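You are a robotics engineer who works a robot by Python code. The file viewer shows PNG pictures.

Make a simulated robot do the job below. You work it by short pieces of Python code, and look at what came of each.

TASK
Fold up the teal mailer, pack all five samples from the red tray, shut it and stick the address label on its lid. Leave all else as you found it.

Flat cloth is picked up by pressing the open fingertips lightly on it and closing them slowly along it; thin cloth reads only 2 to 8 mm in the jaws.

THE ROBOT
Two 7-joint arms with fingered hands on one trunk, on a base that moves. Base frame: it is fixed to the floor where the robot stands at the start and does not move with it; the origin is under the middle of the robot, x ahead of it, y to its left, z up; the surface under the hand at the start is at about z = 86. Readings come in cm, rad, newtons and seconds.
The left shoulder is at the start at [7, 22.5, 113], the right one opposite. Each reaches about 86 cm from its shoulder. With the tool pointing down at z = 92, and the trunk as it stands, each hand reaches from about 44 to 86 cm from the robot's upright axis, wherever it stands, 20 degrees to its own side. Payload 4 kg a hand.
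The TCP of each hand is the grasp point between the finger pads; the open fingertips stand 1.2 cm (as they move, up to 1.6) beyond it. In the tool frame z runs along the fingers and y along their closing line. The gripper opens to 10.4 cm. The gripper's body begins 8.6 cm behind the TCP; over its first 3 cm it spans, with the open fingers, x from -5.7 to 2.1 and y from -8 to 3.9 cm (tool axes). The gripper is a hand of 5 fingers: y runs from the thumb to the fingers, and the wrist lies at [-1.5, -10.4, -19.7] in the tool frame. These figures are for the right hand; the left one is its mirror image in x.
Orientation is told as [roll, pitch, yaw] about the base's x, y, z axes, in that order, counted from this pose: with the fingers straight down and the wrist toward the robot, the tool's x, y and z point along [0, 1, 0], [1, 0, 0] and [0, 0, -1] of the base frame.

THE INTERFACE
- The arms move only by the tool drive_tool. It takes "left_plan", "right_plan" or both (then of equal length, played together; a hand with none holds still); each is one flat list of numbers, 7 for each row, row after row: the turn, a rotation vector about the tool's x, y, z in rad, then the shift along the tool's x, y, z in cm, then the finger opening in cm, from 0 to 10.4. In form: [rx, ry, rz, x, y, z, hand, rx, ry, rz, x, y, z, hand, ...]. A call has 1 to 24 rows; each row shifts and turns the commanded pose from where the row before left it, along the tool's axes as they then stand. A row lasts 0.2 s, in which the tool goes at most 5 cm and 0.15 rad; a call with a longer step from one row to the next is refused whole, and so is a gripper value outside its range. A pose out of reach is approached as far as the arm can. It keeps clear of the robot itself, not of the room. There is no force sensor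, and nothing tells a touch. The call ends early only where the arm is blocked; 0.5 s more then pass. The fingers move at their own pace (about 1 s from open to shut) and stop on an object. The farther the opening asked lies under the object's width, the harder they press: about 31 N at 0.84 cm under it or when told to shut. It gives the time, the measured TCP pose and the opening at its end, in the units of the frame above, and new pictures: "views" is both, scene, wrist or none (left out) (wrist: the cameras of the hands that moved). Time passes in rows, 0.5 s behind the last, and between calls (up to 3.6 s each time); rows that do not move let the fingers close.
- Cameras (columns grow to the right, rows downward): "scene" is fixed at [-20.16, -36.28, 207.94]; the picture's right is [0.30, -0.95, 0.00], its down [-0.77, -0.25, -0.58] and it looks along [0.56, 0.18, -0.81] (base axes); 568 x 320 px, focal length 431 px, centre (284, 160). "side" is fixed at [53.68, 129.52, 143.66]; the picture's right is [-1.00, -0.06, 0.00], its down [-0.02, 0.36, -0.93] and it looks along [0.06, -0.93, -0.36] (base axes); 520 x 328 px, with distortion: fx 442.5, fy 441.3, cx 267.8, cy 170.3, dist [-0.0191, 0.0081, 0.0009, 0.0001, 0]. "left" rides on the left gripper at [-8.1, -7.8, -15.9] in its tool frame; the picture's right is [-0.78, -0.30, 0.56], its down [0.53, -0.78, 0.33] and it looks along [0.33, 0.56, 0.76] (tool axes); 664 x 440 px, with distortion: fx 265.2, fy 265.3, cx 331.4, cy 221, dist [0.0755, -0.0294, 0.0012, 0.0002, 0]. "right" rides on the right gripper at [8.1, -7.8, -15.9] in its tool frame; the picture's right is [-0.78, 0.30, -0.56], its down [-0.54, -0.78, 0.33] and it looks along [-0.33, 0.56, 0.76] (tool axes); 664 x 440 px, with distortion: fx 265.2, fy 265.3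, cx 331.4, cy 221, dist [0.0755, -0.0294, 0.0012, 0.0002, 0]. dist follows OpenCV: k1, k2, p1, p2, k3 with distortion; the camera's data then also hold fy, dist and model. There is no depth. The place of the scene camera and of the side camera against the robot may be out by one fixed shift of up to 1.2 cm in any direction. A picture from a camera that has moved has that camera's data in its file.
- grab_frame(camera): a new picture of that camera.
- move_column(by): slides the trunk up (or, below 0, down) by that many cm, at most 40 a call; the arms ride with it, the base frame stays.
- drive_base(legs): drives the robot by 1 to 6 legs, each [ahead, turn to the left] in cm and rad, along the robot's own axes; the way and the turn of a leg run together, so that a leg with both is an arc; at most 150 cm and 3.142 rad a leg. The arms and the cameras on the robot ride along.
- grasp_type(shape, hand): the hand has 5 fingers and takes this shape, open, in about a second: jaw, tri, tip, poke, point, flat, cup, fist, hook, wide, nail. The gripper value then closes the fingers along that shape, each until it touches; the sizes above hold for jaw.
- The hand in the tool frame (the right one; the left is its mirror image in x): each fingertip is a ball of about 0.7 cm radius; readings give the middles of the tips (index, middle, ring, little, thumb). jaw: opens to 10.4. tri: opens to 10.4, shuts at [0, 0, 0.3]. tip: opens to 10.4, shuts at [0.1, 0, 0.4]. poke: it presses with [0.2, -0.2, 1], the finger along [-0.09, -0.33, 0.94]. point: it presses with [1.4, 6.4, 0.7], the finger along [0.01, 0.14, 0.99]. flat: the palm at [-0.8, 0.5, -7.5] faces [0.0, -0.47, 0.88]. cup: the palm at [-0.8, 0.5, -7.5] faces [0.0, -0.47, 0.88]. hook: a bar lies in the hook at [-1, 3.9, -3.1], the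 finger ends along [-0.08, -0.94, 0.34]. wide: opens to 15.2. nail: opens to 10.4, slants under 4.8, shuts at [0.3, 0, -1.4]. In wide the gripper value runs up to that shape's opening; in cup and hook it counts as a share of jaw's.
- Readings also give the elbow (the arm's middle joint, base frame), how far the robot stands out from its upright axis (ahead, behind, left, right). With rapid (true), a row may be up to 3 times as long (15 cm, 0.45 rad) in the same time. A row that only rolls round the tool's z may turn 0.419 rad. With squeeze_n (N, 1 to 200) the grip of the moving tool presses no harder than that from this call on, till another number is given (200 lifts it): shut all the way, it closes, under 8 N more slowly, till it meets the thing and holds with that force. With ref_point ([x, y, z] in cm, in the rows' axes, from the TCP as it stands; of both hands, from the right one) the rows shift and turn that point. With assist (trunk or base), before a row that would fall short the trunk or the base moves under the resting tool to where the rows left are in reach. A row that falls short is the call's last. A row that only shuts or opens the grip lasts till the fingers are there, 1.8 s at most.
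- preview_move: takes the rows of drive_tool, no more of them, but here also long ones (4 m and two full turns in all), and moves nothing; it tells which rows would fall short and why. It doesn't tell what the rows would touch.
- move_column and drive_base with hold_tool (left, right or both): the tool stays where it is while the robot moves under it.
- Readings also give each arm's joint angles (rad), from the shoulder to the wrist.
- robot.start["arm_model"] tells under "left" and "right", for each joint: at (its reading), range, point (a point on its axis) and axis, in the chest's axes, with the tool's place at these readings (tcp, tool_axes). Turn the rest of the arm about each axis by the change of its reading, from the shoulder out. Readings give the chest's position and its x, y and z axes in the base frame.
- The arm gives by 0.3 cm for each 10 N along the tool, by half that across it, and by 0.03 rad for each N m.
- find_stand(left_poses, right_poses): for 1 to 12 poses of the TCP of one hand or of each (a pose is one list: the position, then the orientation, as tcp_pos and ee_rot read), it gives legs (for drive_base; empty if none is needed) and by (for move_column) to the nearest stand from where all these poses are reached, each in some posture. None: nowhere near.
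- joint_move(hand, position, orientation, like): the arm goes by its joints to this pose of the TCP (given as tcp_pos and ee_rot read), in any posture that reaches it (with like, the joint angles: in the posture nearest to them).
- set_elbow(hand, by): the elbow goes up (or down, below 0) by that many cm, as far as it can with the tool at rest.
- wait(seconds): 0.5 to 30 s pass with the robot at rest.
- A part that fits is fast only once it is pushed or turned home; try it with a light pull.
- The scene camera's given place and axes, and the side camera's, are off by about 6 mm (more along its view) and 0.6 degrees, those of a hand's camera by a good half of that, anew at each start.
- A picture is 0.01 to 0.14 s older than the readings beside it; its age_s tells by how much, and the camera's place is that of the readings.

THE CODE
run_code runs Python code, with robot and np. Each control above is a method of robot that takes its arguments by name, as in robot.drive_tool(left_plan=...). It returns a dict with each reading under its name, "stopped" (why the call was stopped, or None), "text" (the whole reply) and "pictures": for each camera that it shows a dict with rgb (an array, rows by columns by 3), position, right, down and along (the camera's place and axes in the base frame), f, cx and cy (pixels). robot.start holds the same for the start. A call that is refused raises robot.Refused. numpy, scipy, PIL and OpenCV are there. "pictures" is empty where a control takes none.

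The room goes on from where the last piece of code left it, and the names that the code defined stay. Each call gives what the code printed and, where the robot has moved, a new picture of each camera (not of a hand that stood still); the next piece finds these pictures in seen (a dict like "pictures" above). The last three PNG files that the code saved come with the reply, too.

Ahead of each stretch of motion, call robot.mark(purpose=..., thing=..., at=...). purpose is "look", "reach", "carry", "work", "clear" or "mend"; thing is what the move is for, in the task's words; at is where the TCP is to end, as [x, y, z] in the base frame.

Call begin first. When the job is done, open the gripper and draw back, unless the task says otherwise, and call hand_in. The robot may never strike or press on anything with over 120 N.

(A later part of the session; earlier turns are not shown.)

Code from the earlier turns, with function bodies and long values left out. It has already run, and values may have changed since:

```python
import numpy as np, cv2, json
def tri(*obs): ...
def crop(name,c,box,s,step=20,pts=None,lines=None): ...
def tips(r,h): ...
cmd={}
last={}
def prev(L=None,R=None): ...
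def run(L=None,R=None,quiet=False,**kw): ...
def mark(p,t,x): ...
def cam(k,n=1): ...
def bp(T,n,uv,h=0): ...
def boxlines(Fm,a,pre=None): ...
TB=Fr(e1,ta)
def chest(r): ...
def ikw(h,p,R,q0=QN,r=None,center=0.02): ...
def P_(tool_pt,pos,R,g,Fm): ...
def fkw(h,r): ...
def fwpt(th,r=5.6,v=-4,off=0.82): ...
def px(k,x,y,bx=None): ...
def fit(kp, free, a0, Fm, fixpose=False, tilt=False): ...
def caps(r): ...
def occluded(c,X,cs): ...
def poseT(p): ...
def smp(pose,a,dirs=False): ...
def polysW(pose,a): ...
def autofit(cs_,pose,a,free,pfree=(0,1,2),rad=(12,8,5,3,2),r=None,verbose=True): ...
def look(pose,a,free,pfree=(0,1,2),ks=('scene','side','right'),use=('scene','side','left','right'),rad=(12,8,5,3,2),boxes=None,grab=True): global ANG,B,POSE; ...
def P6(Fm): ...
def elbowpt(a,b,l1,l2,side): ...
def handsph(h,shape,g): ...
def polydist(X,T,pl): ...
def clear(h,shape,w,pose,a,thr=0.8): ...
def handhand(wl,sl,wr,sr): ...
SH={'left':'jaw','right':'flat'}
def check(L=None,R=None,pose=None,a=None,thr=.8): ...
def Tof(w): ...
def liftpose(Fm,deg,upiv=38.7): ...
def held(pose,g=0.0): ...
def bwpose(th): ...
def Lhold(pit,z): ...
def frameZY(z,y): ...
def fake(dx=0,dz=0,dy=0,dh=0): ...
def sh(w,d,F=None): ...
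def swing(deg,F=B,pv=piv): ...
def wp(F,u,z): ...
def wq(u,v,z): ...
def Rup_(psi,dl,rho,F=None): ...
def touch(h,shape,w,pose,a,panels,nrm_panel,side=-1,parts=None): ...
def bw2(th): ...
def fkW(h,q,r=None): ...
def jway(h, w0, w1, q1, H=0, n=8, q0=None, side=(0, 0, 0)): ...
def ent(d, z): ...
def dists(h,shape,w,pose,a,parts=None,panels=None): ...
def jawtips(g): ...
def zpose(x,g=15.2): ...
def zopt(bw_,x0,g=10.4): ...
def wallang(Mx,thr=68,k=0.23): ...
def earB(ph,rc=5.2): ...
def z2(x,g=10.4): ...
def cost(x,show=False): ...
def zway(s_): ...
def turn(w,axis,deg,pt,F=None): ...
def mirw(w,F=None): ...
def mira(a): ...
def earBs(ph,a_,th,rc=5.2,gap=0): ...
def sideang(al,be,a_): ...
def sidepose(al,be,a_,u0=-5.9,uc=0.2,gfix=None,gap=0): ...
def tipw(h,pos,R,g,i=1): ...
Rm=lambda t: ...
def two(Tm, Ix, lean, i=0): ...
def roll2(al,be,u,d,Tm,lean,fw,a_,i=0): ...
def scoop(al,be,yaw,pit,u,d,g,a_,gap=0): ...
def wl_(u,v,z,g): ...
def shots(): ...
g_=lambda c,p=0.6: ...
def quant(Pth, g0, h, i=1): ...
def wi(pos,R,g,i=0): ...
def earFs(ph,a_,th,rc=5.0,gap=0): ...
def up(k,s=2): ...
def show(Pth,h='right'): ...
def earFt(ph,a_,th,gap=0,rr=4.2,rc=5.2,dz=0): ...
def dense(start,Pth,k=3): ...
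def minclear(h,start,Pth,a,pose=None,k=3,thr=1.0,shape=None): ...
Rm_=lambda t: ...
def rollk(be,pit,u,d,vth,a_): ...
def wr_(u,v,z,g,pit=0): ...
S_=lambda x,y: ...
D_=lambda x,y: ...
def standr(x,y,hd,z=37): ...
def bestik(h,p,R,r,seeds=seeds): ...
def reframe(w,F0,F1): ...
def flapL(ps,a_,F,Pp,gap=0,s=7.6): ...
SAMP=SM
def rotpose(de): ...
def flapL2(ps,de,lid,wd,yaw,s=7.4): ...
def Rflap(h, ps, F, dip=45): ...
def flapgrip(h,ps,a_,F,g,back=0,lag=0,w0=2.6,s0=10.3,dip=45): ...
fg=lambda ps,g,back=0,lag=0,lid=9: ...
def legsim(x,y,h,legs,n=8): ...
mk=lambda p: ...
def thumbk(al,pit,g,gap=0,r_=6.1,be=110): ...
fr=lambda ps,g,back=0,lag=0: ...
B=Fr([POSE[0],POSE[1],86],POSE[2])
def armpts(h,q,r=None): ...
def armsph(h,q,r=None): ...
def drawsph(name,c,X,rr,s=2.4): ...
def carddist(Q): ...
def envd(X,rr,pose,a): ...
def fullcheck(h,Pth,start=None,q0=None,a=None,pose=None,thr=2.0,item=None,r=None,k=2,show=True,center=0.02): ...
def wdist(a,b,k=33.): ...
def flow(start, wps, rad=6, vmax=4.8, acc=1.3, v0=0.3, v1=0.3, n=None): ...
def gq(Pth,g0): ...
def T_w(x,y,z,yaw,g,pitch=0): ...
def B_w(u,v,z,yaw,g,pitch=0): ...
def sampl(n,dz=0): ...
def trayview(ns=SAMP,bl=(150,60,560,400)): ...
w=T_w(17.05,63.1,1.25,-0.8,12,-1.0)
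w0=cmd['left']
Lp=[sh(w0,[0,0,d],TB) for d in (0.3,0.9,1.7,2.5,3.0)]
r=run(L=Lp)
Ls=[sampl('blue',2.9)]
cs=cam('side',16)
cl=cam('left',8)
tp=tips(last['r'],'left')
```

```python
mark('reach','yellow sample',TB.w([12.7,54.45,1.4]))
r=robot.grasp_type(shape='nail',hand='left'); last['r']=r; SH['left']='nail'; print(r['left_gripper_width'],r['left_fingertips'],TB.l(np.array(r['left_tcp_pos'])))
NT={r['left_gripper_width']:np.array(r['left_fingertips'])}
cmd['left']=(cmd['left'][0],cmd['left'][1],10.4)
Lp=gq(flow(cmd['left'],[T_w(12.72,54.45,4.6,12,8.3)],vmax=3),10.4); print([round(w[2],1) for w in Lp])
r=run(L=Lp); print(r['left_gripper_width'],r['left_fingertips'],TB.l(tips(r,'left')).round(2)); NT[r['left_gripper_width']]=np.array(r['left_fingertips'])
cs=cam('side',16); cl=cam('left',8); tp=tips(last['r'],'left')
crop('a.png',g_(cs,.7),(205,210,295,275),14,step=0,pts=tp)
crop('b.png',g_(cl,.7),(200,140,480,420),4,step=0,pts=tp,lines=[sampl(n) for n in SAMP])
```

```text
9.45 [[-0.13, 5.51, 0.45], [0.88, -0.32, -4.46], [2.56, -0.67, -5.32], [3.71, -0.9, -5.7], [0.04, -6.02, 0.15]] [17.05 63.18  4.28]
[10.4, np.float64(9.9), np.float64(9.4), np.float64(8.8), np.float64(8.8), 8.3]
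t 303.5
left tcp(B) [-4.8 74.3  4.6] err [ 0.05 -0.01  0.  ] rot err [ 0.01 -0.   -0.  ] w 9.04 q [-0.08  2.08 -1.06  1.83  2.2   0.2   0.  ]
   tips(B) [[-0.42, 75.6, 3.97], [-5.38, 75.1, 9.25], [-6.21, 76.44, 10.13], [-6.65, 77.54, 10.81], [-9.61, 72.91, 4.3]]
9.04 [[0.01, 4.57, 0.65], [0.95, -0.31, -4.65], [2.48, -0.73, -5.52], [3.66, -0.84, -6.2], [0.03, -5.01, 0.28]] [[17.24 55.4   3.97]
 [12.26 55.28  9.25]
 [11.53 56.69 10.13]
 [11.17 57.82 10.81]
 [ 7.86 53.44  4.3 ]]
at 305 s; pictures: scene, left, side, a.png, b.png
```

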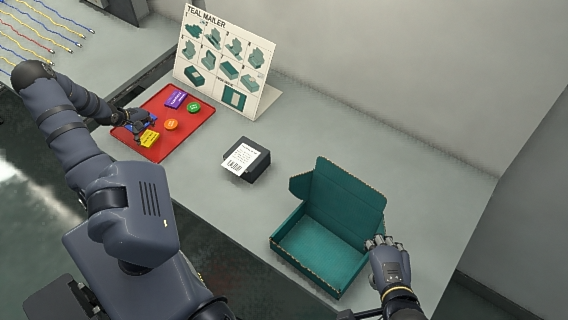

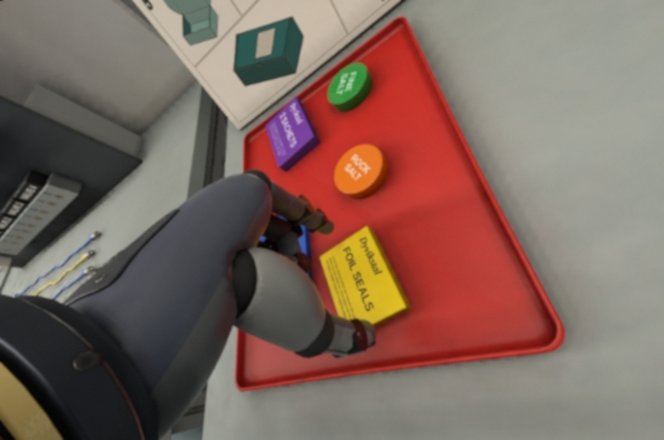

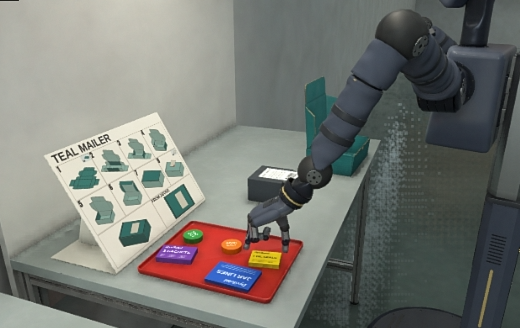

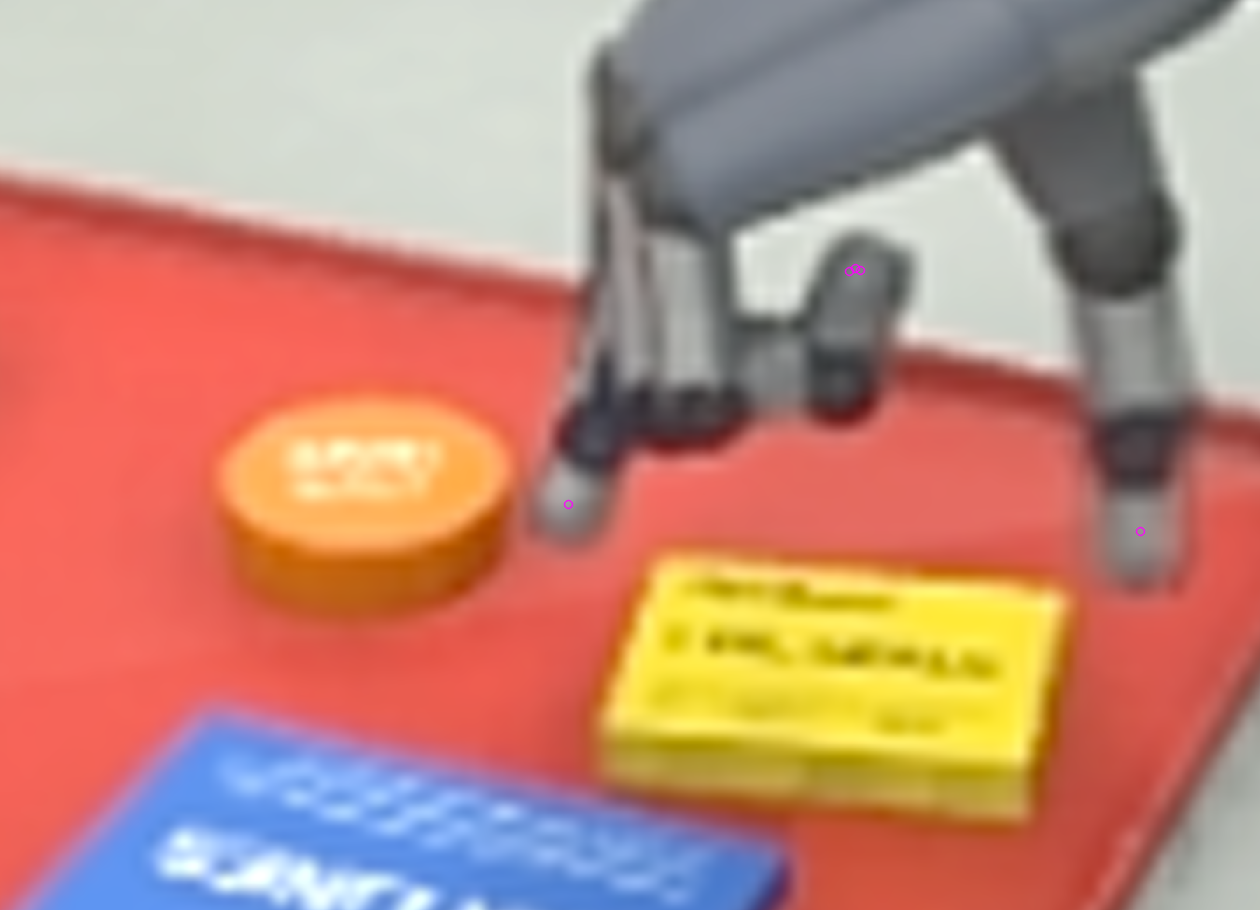

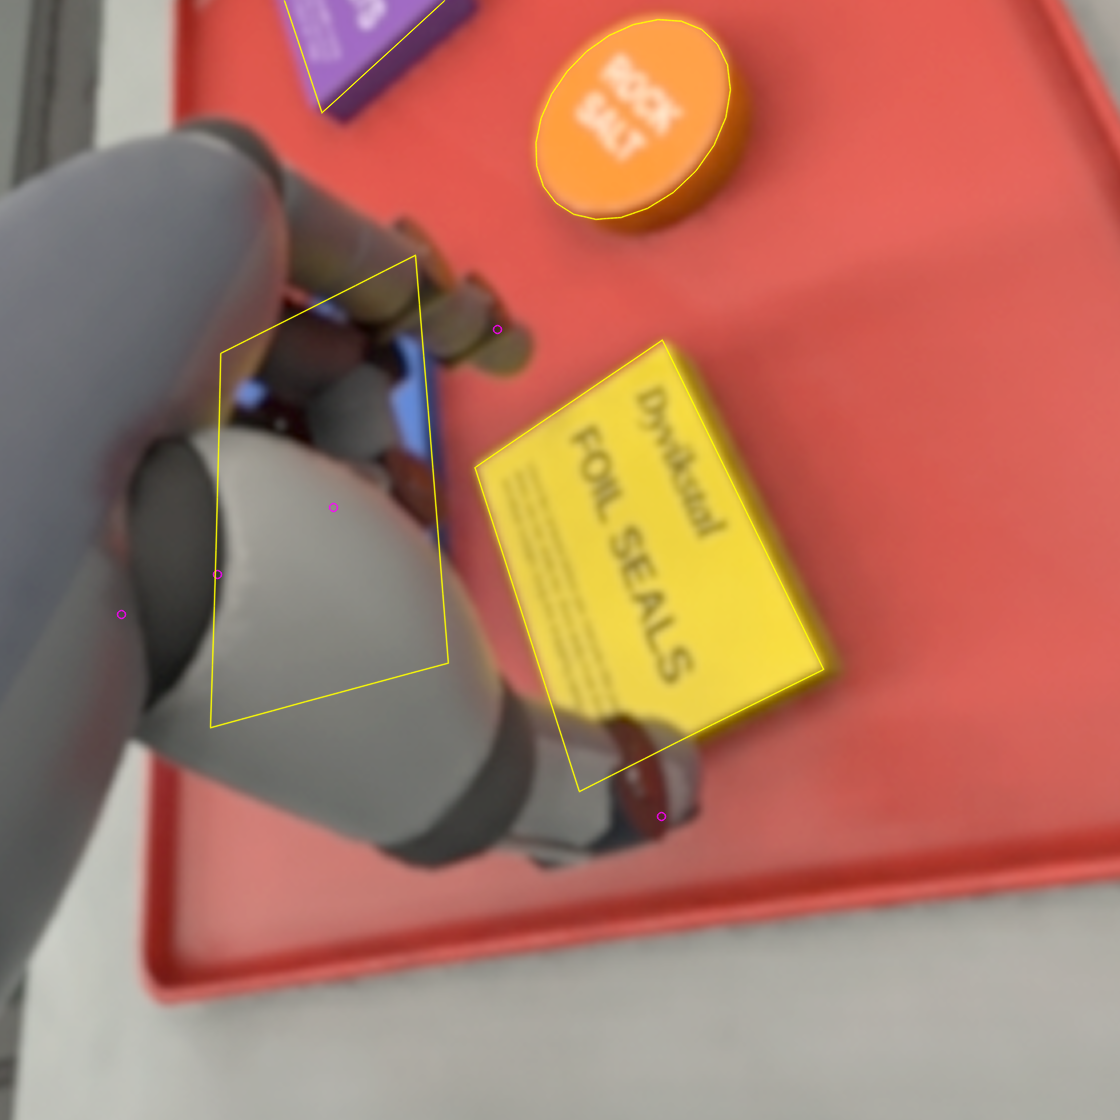

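```python
r=robot.grab_frame(camera='left'); print(r['text'][:1200]); print(r.keys())
```

```text
taken
dict_keys(['stopped', 'text', 'taken', 'pictures'])
at 305 s; pictures: none, as the robot has not moved
```

```python
import re, ast
def tipsnow(h='left'):
    t=robot.preview_move(**{h+'_plan':[0,0,0,0,0,0,float(min(cmd[h][2],10.4))]})['text']; X=np.array(ast.literal_eval(re.search(r'\[\[.*\]\]',t).group(0)))
    return (X-cmd[h][0])@cmd[h][1], X
tl,X=tipsnow(); print(tl.round(2), TB.l(X).round(2))
```

```text
[[ 0.02  4.18  0.7 ]
 [ 0.91 -0.32 -5.  ]
 [ 2.48 -0.77 -5.8 ]
 [ 3.57 -0.87 -6.4 ]
 [-0.04 -4.05  0.4 ]] [[16.8  55.34  3.9 ]
 [12.22 55.27  9.6 ]
 [11.45 56.71 10.4 ]
 [11.13 57.76 11.  ]
 [ 8.77 53.57  4.2 ]]
at 305 s; pictures: scene, side
```

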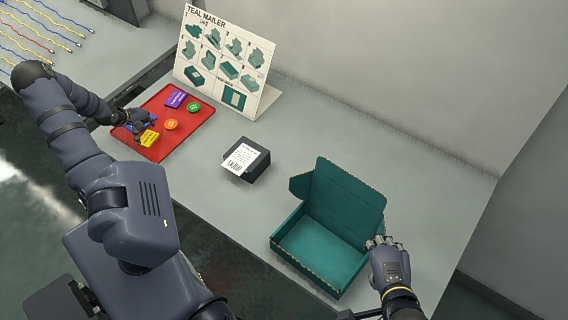

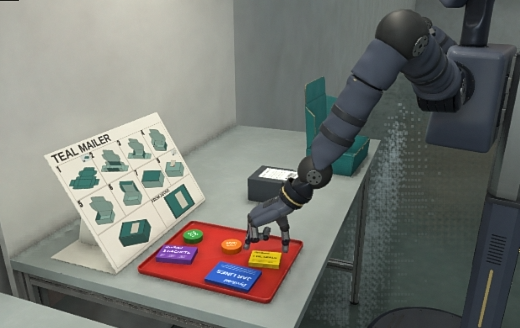

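```python
r=robot.wait(seconds=0.5); last['r']=r; print(r['left_gripper_width'],r['left_fingertips'],r['left_joint angles'],TB.l(np.array(r['left_elbow'])))
```

```text
8.09 [[-0.09, 4.88, 0.45], [0.95, -0.31, -4.65], [2.5, -0.71, -5.65], [3.57, -0.77, -6.32], [-0.05, -4.89, 0.35]] [-0.079, 2.082, -1.065, 1.833, 2.199, 0.194, 0.005] [-11.73  49.    51.24]
at 305 s; pictures: scene, left, side
```

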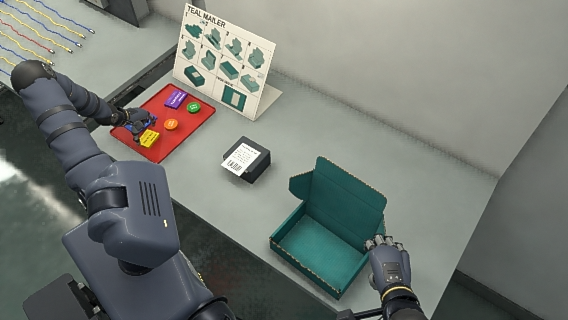

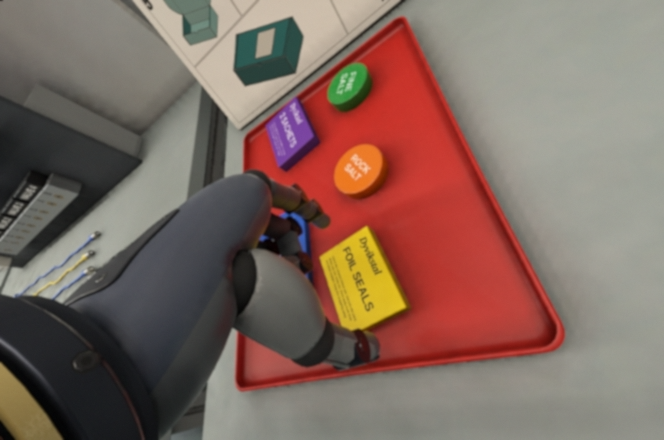

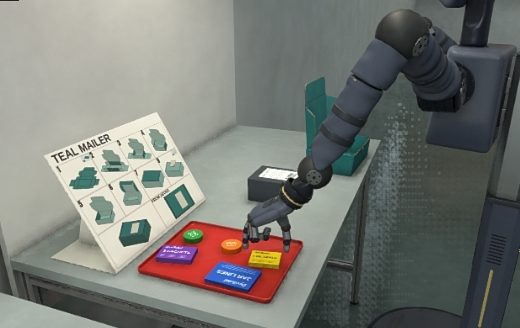

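```python
w=T_w(12.95,54.53,1.8,12,8.3,-0.8)
Lp=flow(cmd['left'],[w],vmax=1.6,acc=.8,v1=.1)+[w,(w[0],w[1],6.0)]
r=run(L=Lp,squeeze_n=5); print(r['left_fingertips'],TB.l(tips(r,'left')).round(2))
cs=cam('side',8); cl=cam('left',4); tp=tips(last['r'],'left')
crop('a.png',g_(cs,.7),(205,220,295,285),12,step=0,pts=tp)
crop('b.png',g_(cl,.7),(200,140,480,420),3.5,step=0,pts=tp,lines=[sampl(n) for n in SAMP])
```

```text
t 307.5
left tcp(B) [-4.62 74.38  1.8 ] err [ 0.01 -0.02  0.  ] rot err [-0. -0. -0.] w 6.52 q [-0.16  2.02 -1.03  1.79  2.22  0.25 -0.03]
   tips(B) [[-0.99, 75.47, 2.27], [-5.24, 75.14, 6.99], [-6.13, 76.58, 7.84], [-6.57, 77.56, 8.41], [-8.4, 73.25, 1.79]]
[[0.02, 3.79, -0.41], [0.9, -0.29, -5.2], [2.53, -0.73, -6.06], [3.59, -0.86, -6.63], [-0.01, -3.95, -0.06]] [[16.65 55.31  2.27]
 [12.4  55.32  6.99]
 [11.62 56.82  7.84]
 [11.26 57.83  8.41]
 [ 9.1  53.68  1.79]]
at 308 s; pictures: scene, left, side, a.png, b.png
```

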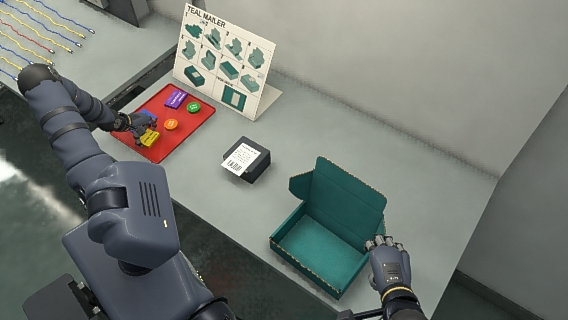

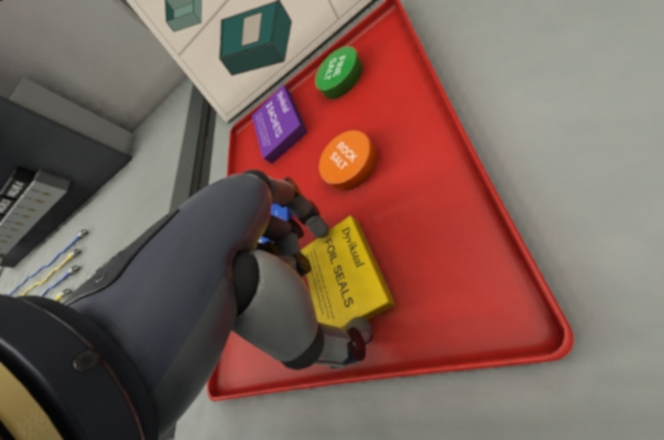

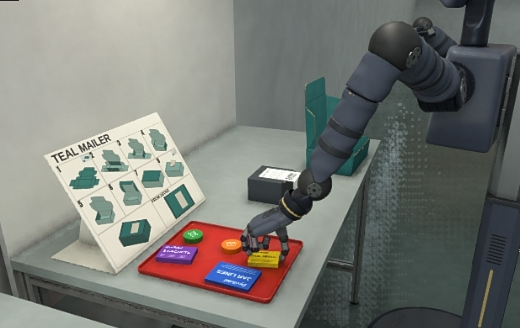

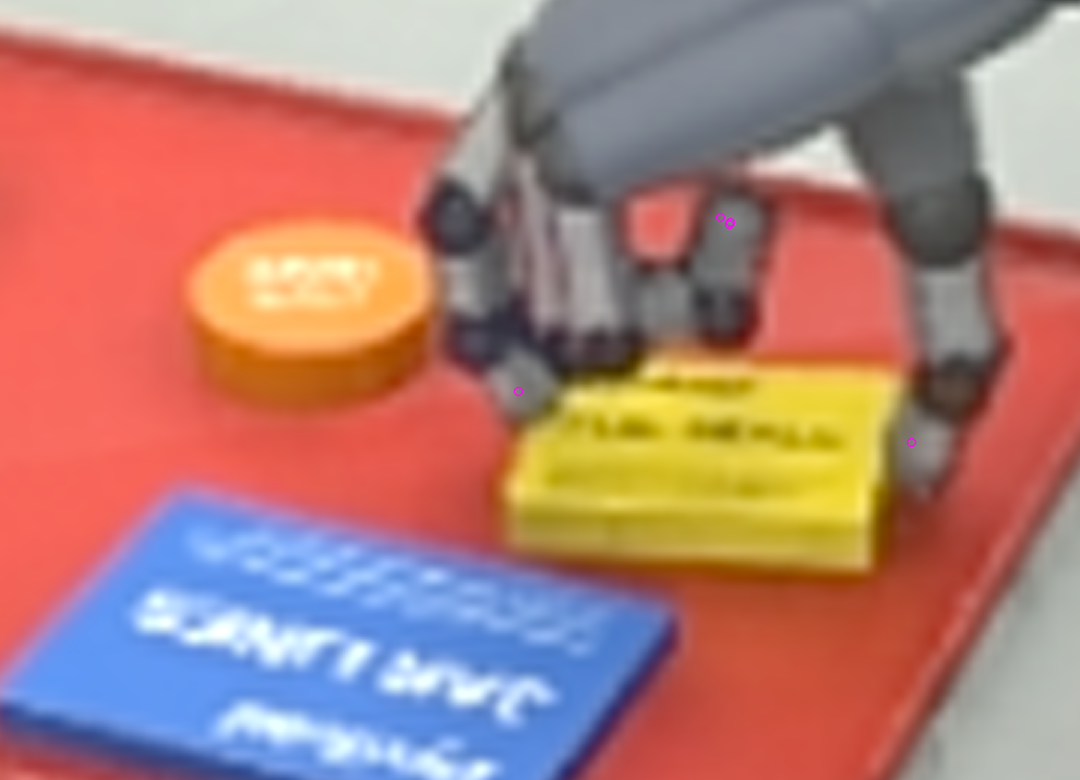

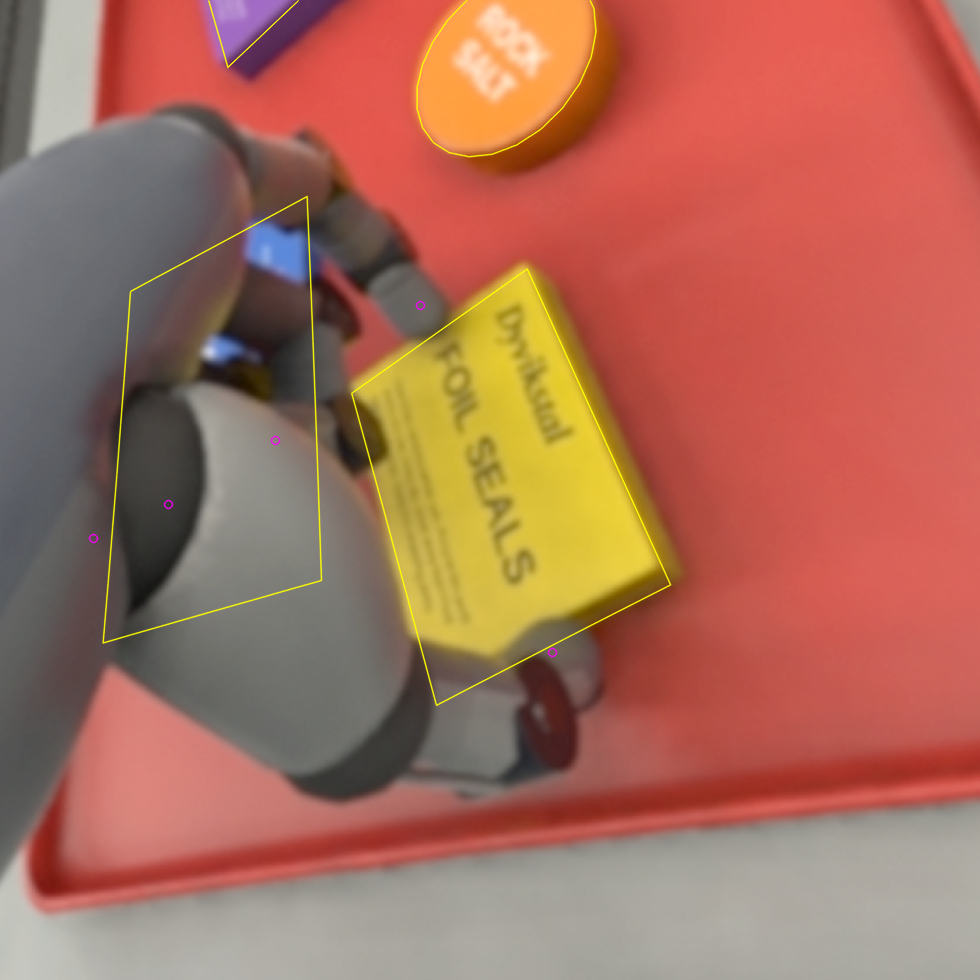

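```python
L_=lambda x,y: np.array([200+x/3.5,140+y/3.5]); S_=lambda x,y: np.array([205+x/12,220+y/12])
for a_,b_ in ((L_(672,562),S_(908,368)),(L_(350,388),S_(503,480))):
    X,e=tri((cl,a_),(cs,b_)); print(TB.l(X).round(2),e)
cs=cam('side',16); cl=cam('left',8); cn=cam('scene',16)
crop('a.png',g_(cs,.7),(238,238,292,275),22,step=0,lines=[sampl('yellow'),sampl('yellow',-1.1)])
crop('b.png',g_(cl,.6),(280,195,410,360),7,step=0)
crop('c.png',g_(cn,.7),(115,105,185,160),16,step=0,lines=[sampl('yellow')])
```

```text
[10.08 51.08  1.78] [array([0.1, 0.3]), array([-0.1, -0. ])]
[15.77 57.86  1.87] [array([-0.7, -1.6]), array([0.5, 0.4])]
at 308 s; pictures: a.png, b.png, c.png
```

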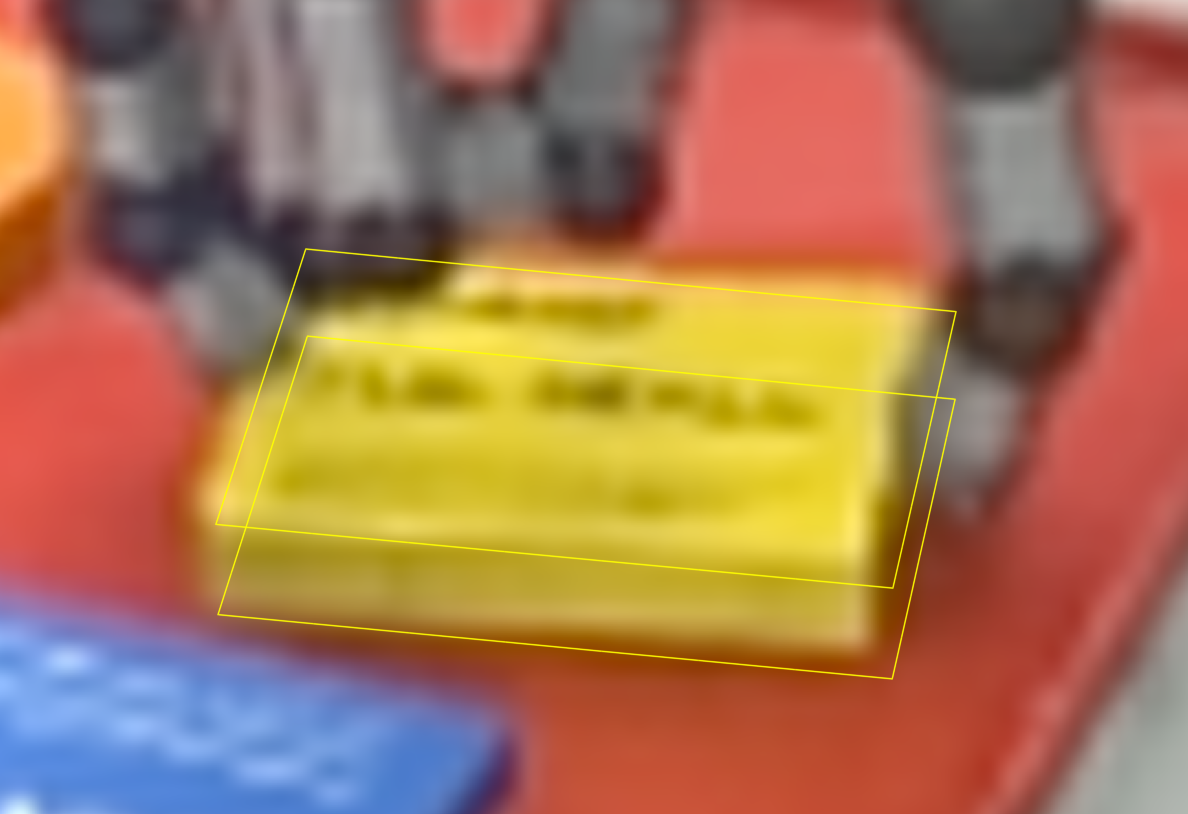

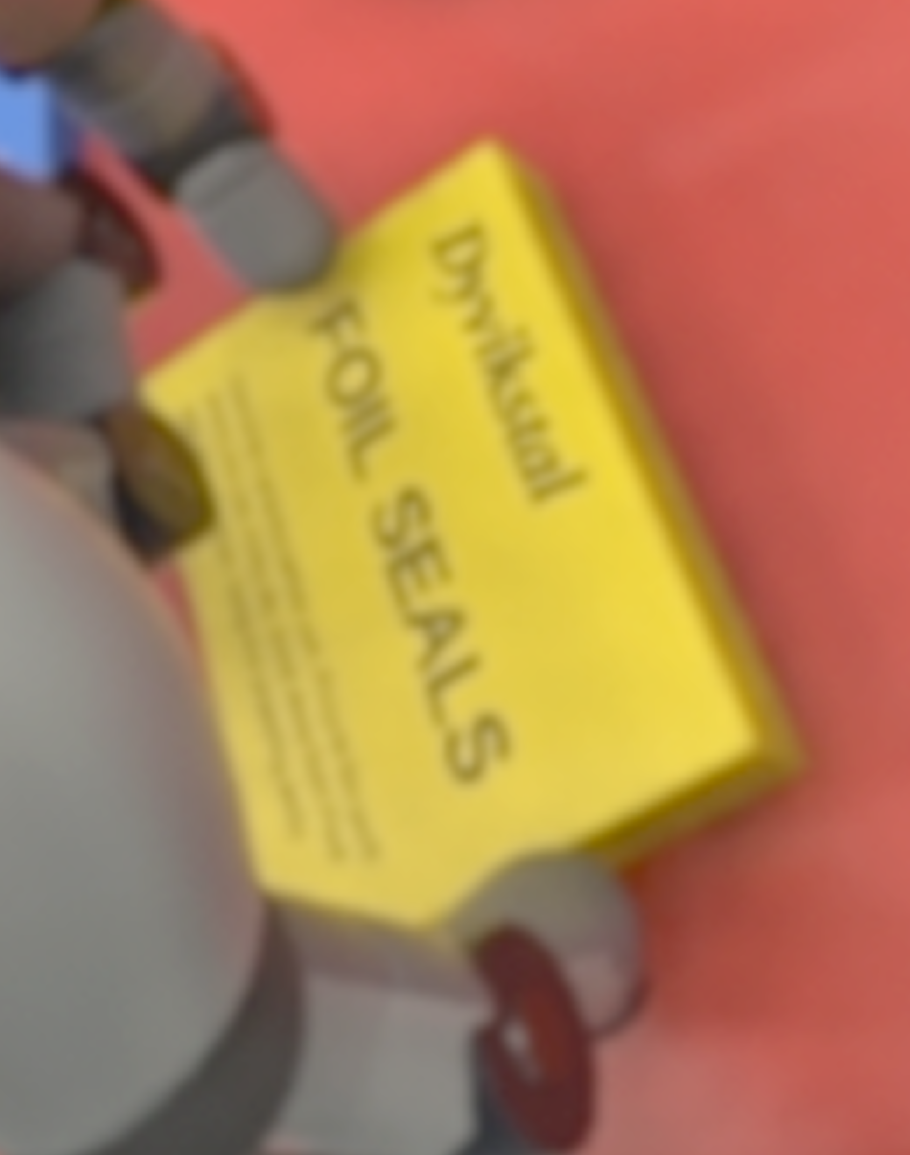

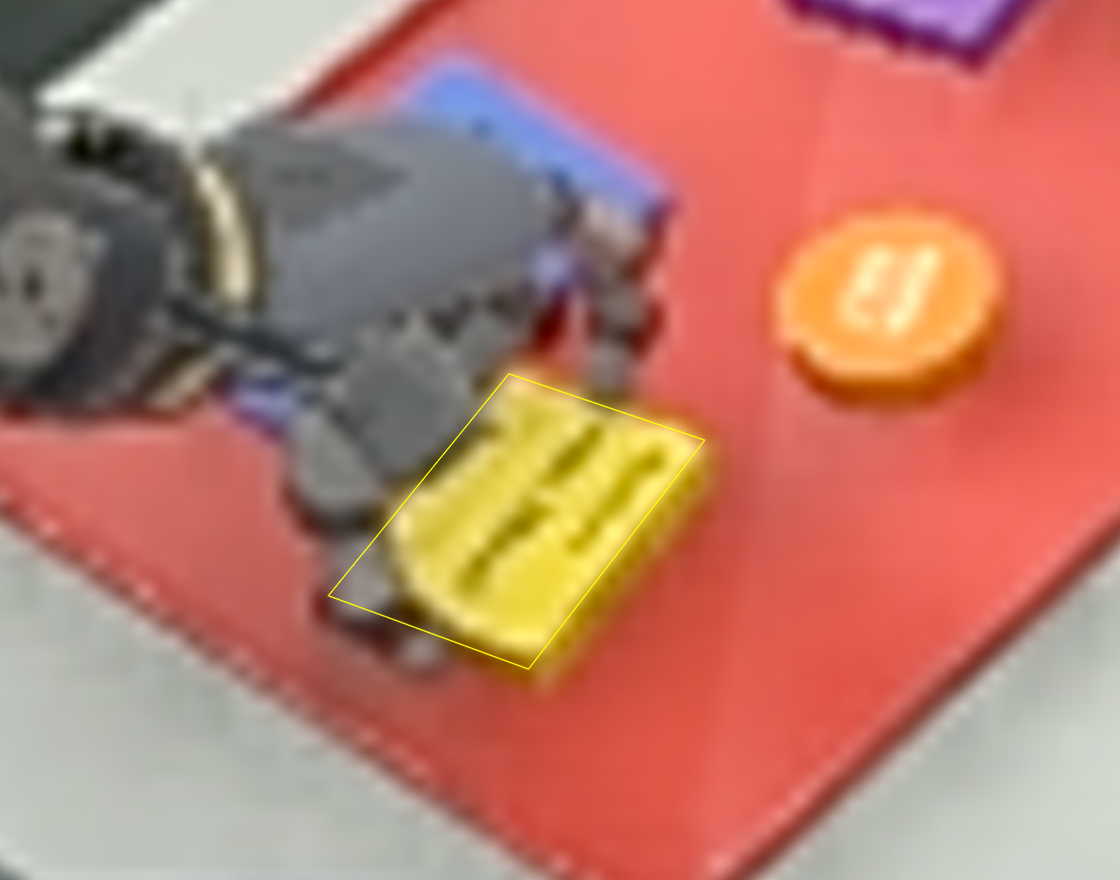

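```python
mark('mend','yellow sample',TB.w([12.93,54.5,1.3]))
w=cmd['left']; r=run(L=[(w[0],w[1],7.7)]); print(r['left_fingertips'],TB.l(tips(r,'left')).round(2))
cs=cam('side',12); cl=cam('left',4); tl,X=tipsnow(); print(tl[[0,4]].round(2))
SAMP['yellow']['X']=SAMP['yellow']['X']+[0.2,-0.17,0]
crop('a.png',g_(cs,.7),(232,228,296,278),18,step=0,lines=[sampl('yellow')],pts=X)
crop('b.png',g_(cl,.6),(280,185,410,370),6,step=0,lines=[sampl('yellow')],pts=X)
```

```text
t 309.0
left tcp(B) [-4.68 74.41  1.8 ] err [-0.06  0.01  0.  ] rot err [-0. -0. -0.] w 7.62 q [-0.15  2.01 -1.03  1.79  2.22  0.25 -0.03]
   tips(B) [[-0.67, 75.62, 1.39], [-5.27, 75.19, 6.86], [-6.24, 76.63, 7.78], [-6.62, 77.6, 8.41], [-8.7, 73.13, 1.45]]
[[0.03, 4.18, 0.47], [0.9, -0.27, -5.07], [2.55, -0.78, -6.0], [3.59, -0.86, -6.63], [-0.09, -4.22, 0.29]] [[16.98 55.44  1.39]
 [12.37 55.37  6.86]
 [11.51 56.87  7.78]
 [11.21 57.87  8.41]
 [ 8.79 53.58  1.45]]
[[ 0.01  4.13  0.46]
 [-0.07 -4.3   0.34]]
at 309 s; pictures: scene, left, side, a.png, b.png
```

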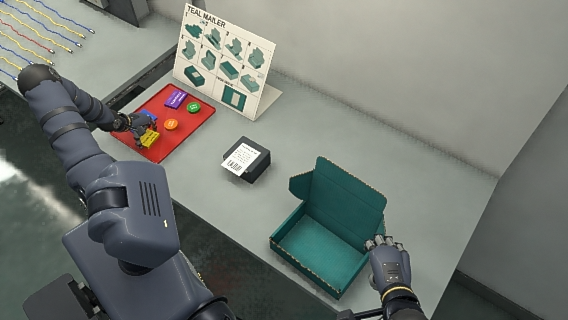

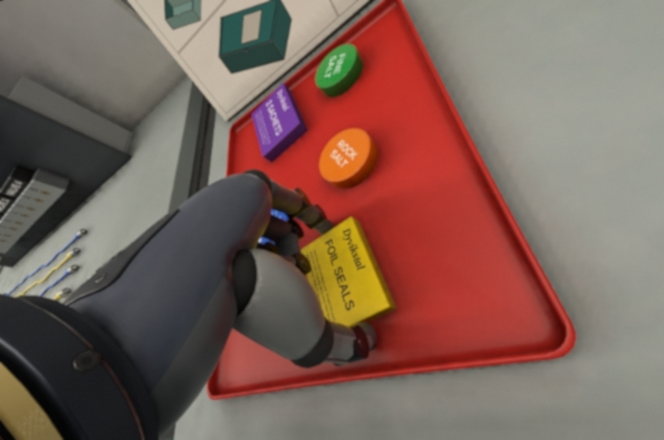

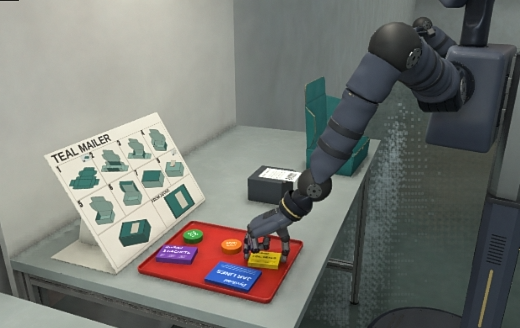

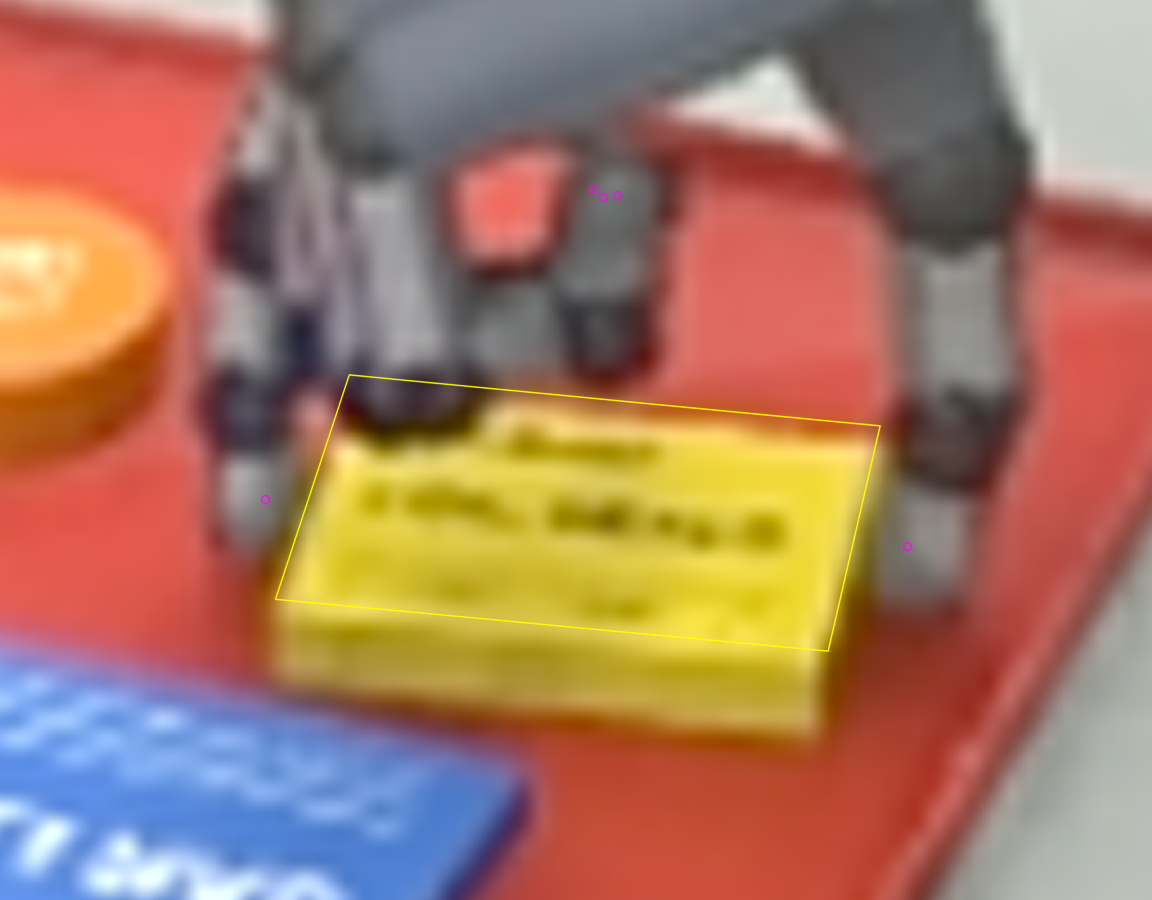

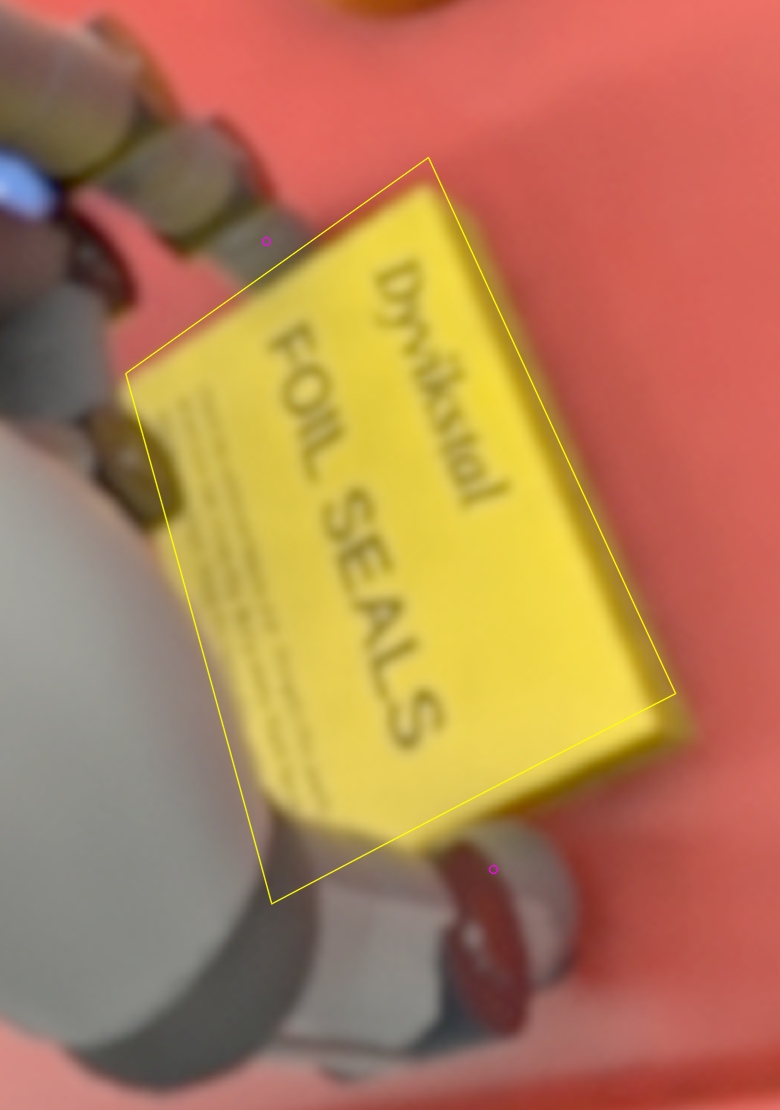

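```python
w=T_w(12.9,54.53,1.55,12,7.7,-0.3); w2=T_w(12.9,54.53,1.4,12,6.3,0.5)
r=run(L=[w,w,w2,w2,w2],squeeze_n=3.5); print(r['left_fingertips'],TB.l(tips(r,'left')).round(2))
cs=cam('side',12); cl=cam('left',4); tl,X=tipsnow(); print(tl[[0,4]].round(2))
crop('a.png',g_(cs,.7),(232,228,296,278),18,step=0,lines=[sampl('yellow')],pts=X)
crop('b.png',g_(cl,.6),(280,185,410,370),6,step=0,lines=[sampl('yellow')],pts=X)
```

```text
t 310.6
left tcp(B) [-4.63 74.49  1.33] err [ 0.05  0.09 -0.07] rot err [ 0. -0. -0.] w 6.42 q [-0.17  2.01 -1.01  1.78  2.23  0.22 -0.03]
   tips(B) [[-0.62, 75.69, 1.37], [-5.1, 75.27, 6.7], [-5.91, 76.58, 7.44], [-6.3, 77.79, 7.98], [-8.25, 73.3, 1.5]]
[[0.02, 4.18, -0.07], [0.89, -0.27, -5.37], [2.38, -0.68, -6.1], [3.65, -0.72, -6.64], [-0.11, -3.81, -0.14]] [[17.04 55.5   1.37]
 [12.55 55.43  6.7 ]
 [11.84 56.8   7.44]
 [11.55 58.04  7.98]
 [ 9.25 53.72  1.5 ]]
[[-0.    4.19 -0.14]
 [-0.04 -3.85 -0.17]]
at 311 s; pictures: scene, left, side, a.png, b.png
```

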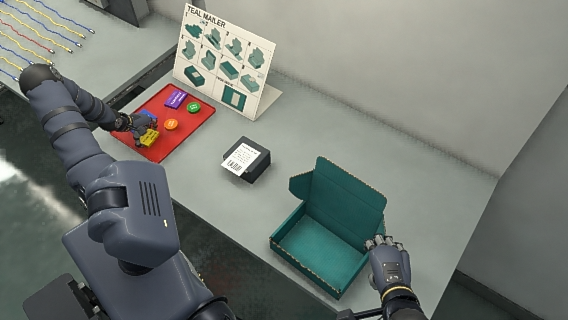

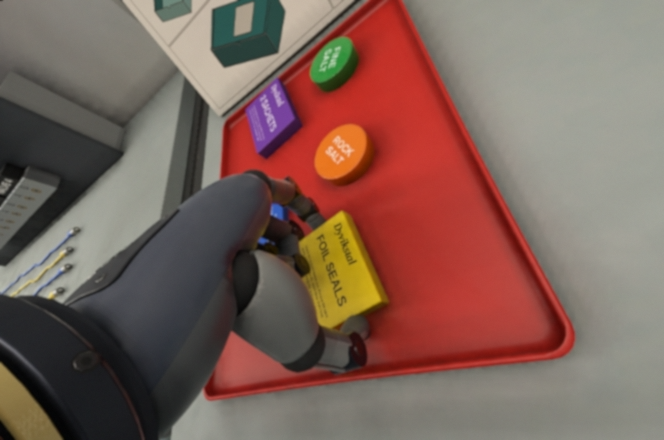

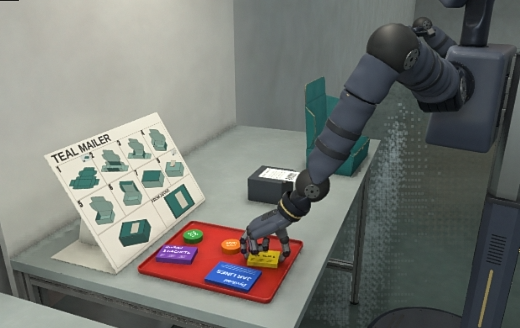

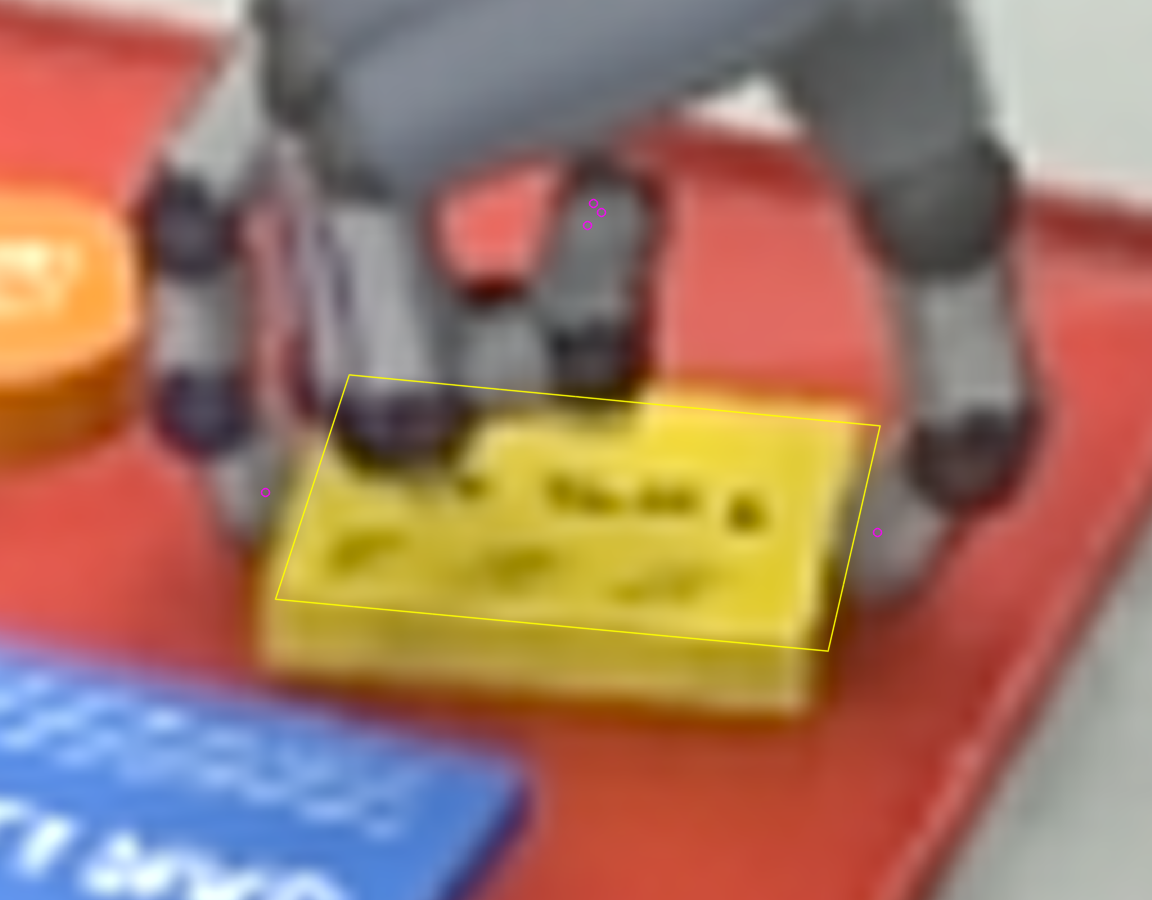

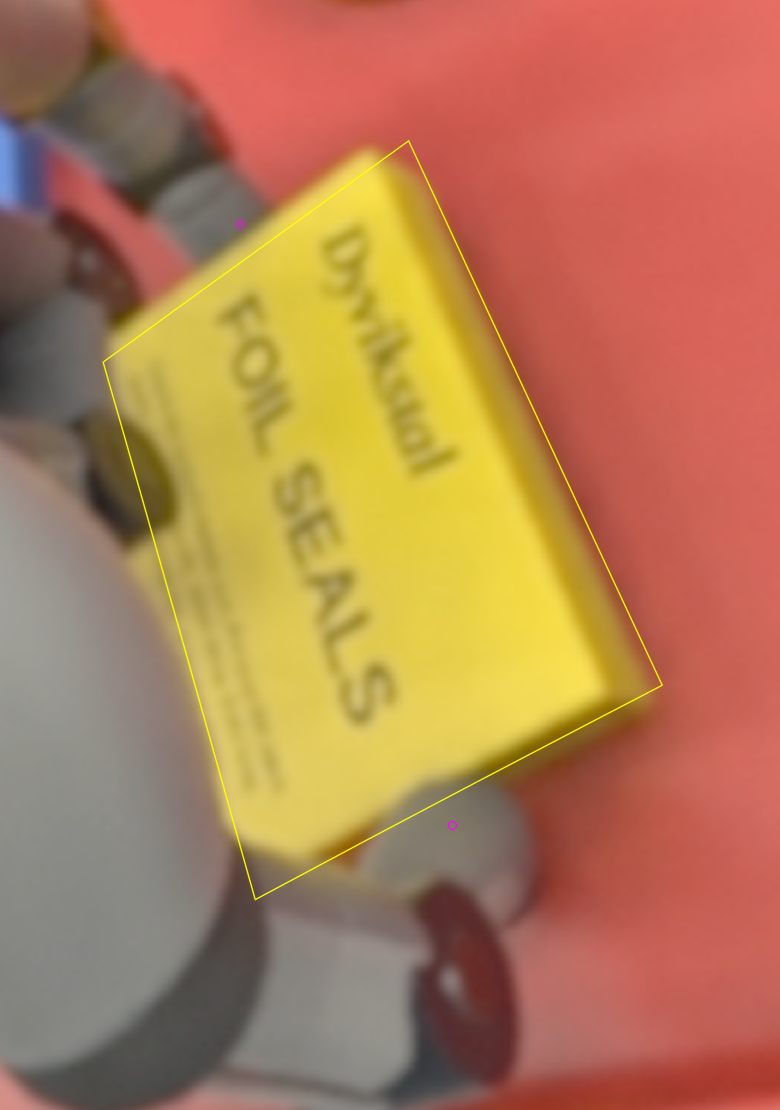

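```python
mark('carry','yellow sample',B.w([0.5,5.3,1.15]))
w0=cmd['left']; Lp=[sh(w0,[0,0,d],TB) for d in (0.4,1.2,2.0,2.8,3.3)]
r=run(L=Lp); print(r['left_fingertips'])
cs=cam('side',6); cl=cam('left',4)
crop('a.png',g_(cs,.7),(232,218,296,278),14,step=0,lines=[sampl('yellow',3.6)])
crop('b.png',g_(cl,.6),(280,185,410,370),5,step=0,lines=[sampl('yellow',3.6)])
def itembox(a,b,z0,z1): return np.array([[x,y,z] for x in (-a/2,0,a/2) for y in (-b/2,0,b/2) for z in (z0,z1)])
def carryway(start,u,v,g,yaw=0,pit=0.5,z=11.5):
    s=TB.l(start[0]); y0=np.degrees(np.arctan2(*(TB.R.T@start[1][:,1])[[1,0]])); y1=yaw+np.degrees(B.a-TB.a); yy=lambda t: y0+(y1-y0)*t
    return [T_w(s[0]+(19-s[0])*.15,s[1]-4,12,yy(.08),g,pit),T_w(20,22,13,yy(.6),g,pit),B_w(-5.5,18,12.5,yaw,g,pit),B_w(-4.5,v+(16-v)*.15,12,yaw,g,pit),B_w(u-.4,v,z-2,yaw,g,pit),B_w(u,v,5,yaw,g,pit)]
Lp=flow(cmd['left'],carryway(cmd['left'],0.5,5.3,cmd['left'][2]),rad=[8,14,6,4,3],vmax=4.6,acc=1.0)
fullcheck('left',Lp,item=itembox(5.3,7.1,-.55,.6),thr=3); prev(Lp)
```

```text
t 312.1
left tcp(B) [-4.68 74.37  4.65] err [-0.01 -0.03 -0.05] rot err [ 0. -0. -0.] w 6.41 q [-0.06  2.08 -1.07  1.82  2.17  0.16  0.03]
   tips(B) [[-0.71, 75.55, 4.78], [-5.23, 75.16, 10.07], [-6.01, 76.59, 10.88], [-6.34, 77.74, 11.38], [-8.41, 73.19, 4.94]]
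[[0.01, 4.15, -0.15], [0.92, -0.33, -5.42], [2.51, -0.67, -6.22], [3.71, -0.66, -6.72], [-0.07, -3.91, -0.27]]
left rows 22 ikerr 91.68 margin (np.float64(0.0), 5.5) maxdq/row 3.50 q [-1.15  2.57  1.68  2.51  2.86  2.01 -1.91] elbow [ 9. 31. 49.] {'dL': (2.3, 'mid', 15.5), 'fw': (2.6, 'th', 17.5), 'lid': (1.3, 'mid', 21.0), 'bL': (1.5, 'lit', 21.0), 'iL': (1.5, 'lit', 21.0), 'sL': (2.1, 'lit', 21.0), 'bw': (1.7, 'mid', 21.0)}
PREVIEW(22 rows): left hand would fall short: row 8, 9, 10, 11, 12, 13, 14, 15, 16, 17, 18, 19 (row 8: joint 2, 5 at its end (1 is at the shoulder); short by 4.6 cm and 0.017 rad; another posture of the arm reaches the last pose; with assist the robot looks for a place from which the rows are in reach)
left fingertips at the last pose, as now bent (base frame): [[43.2, -27.7, 91.1], [39.4, -25.2, 96.3], [39.8, -23.6, 97.2], [40.1, -22.4, 97.7], [35.7, -24.7, 91.3]]
at 312 s; pictures: scene, left, side, a.png, b.png
```

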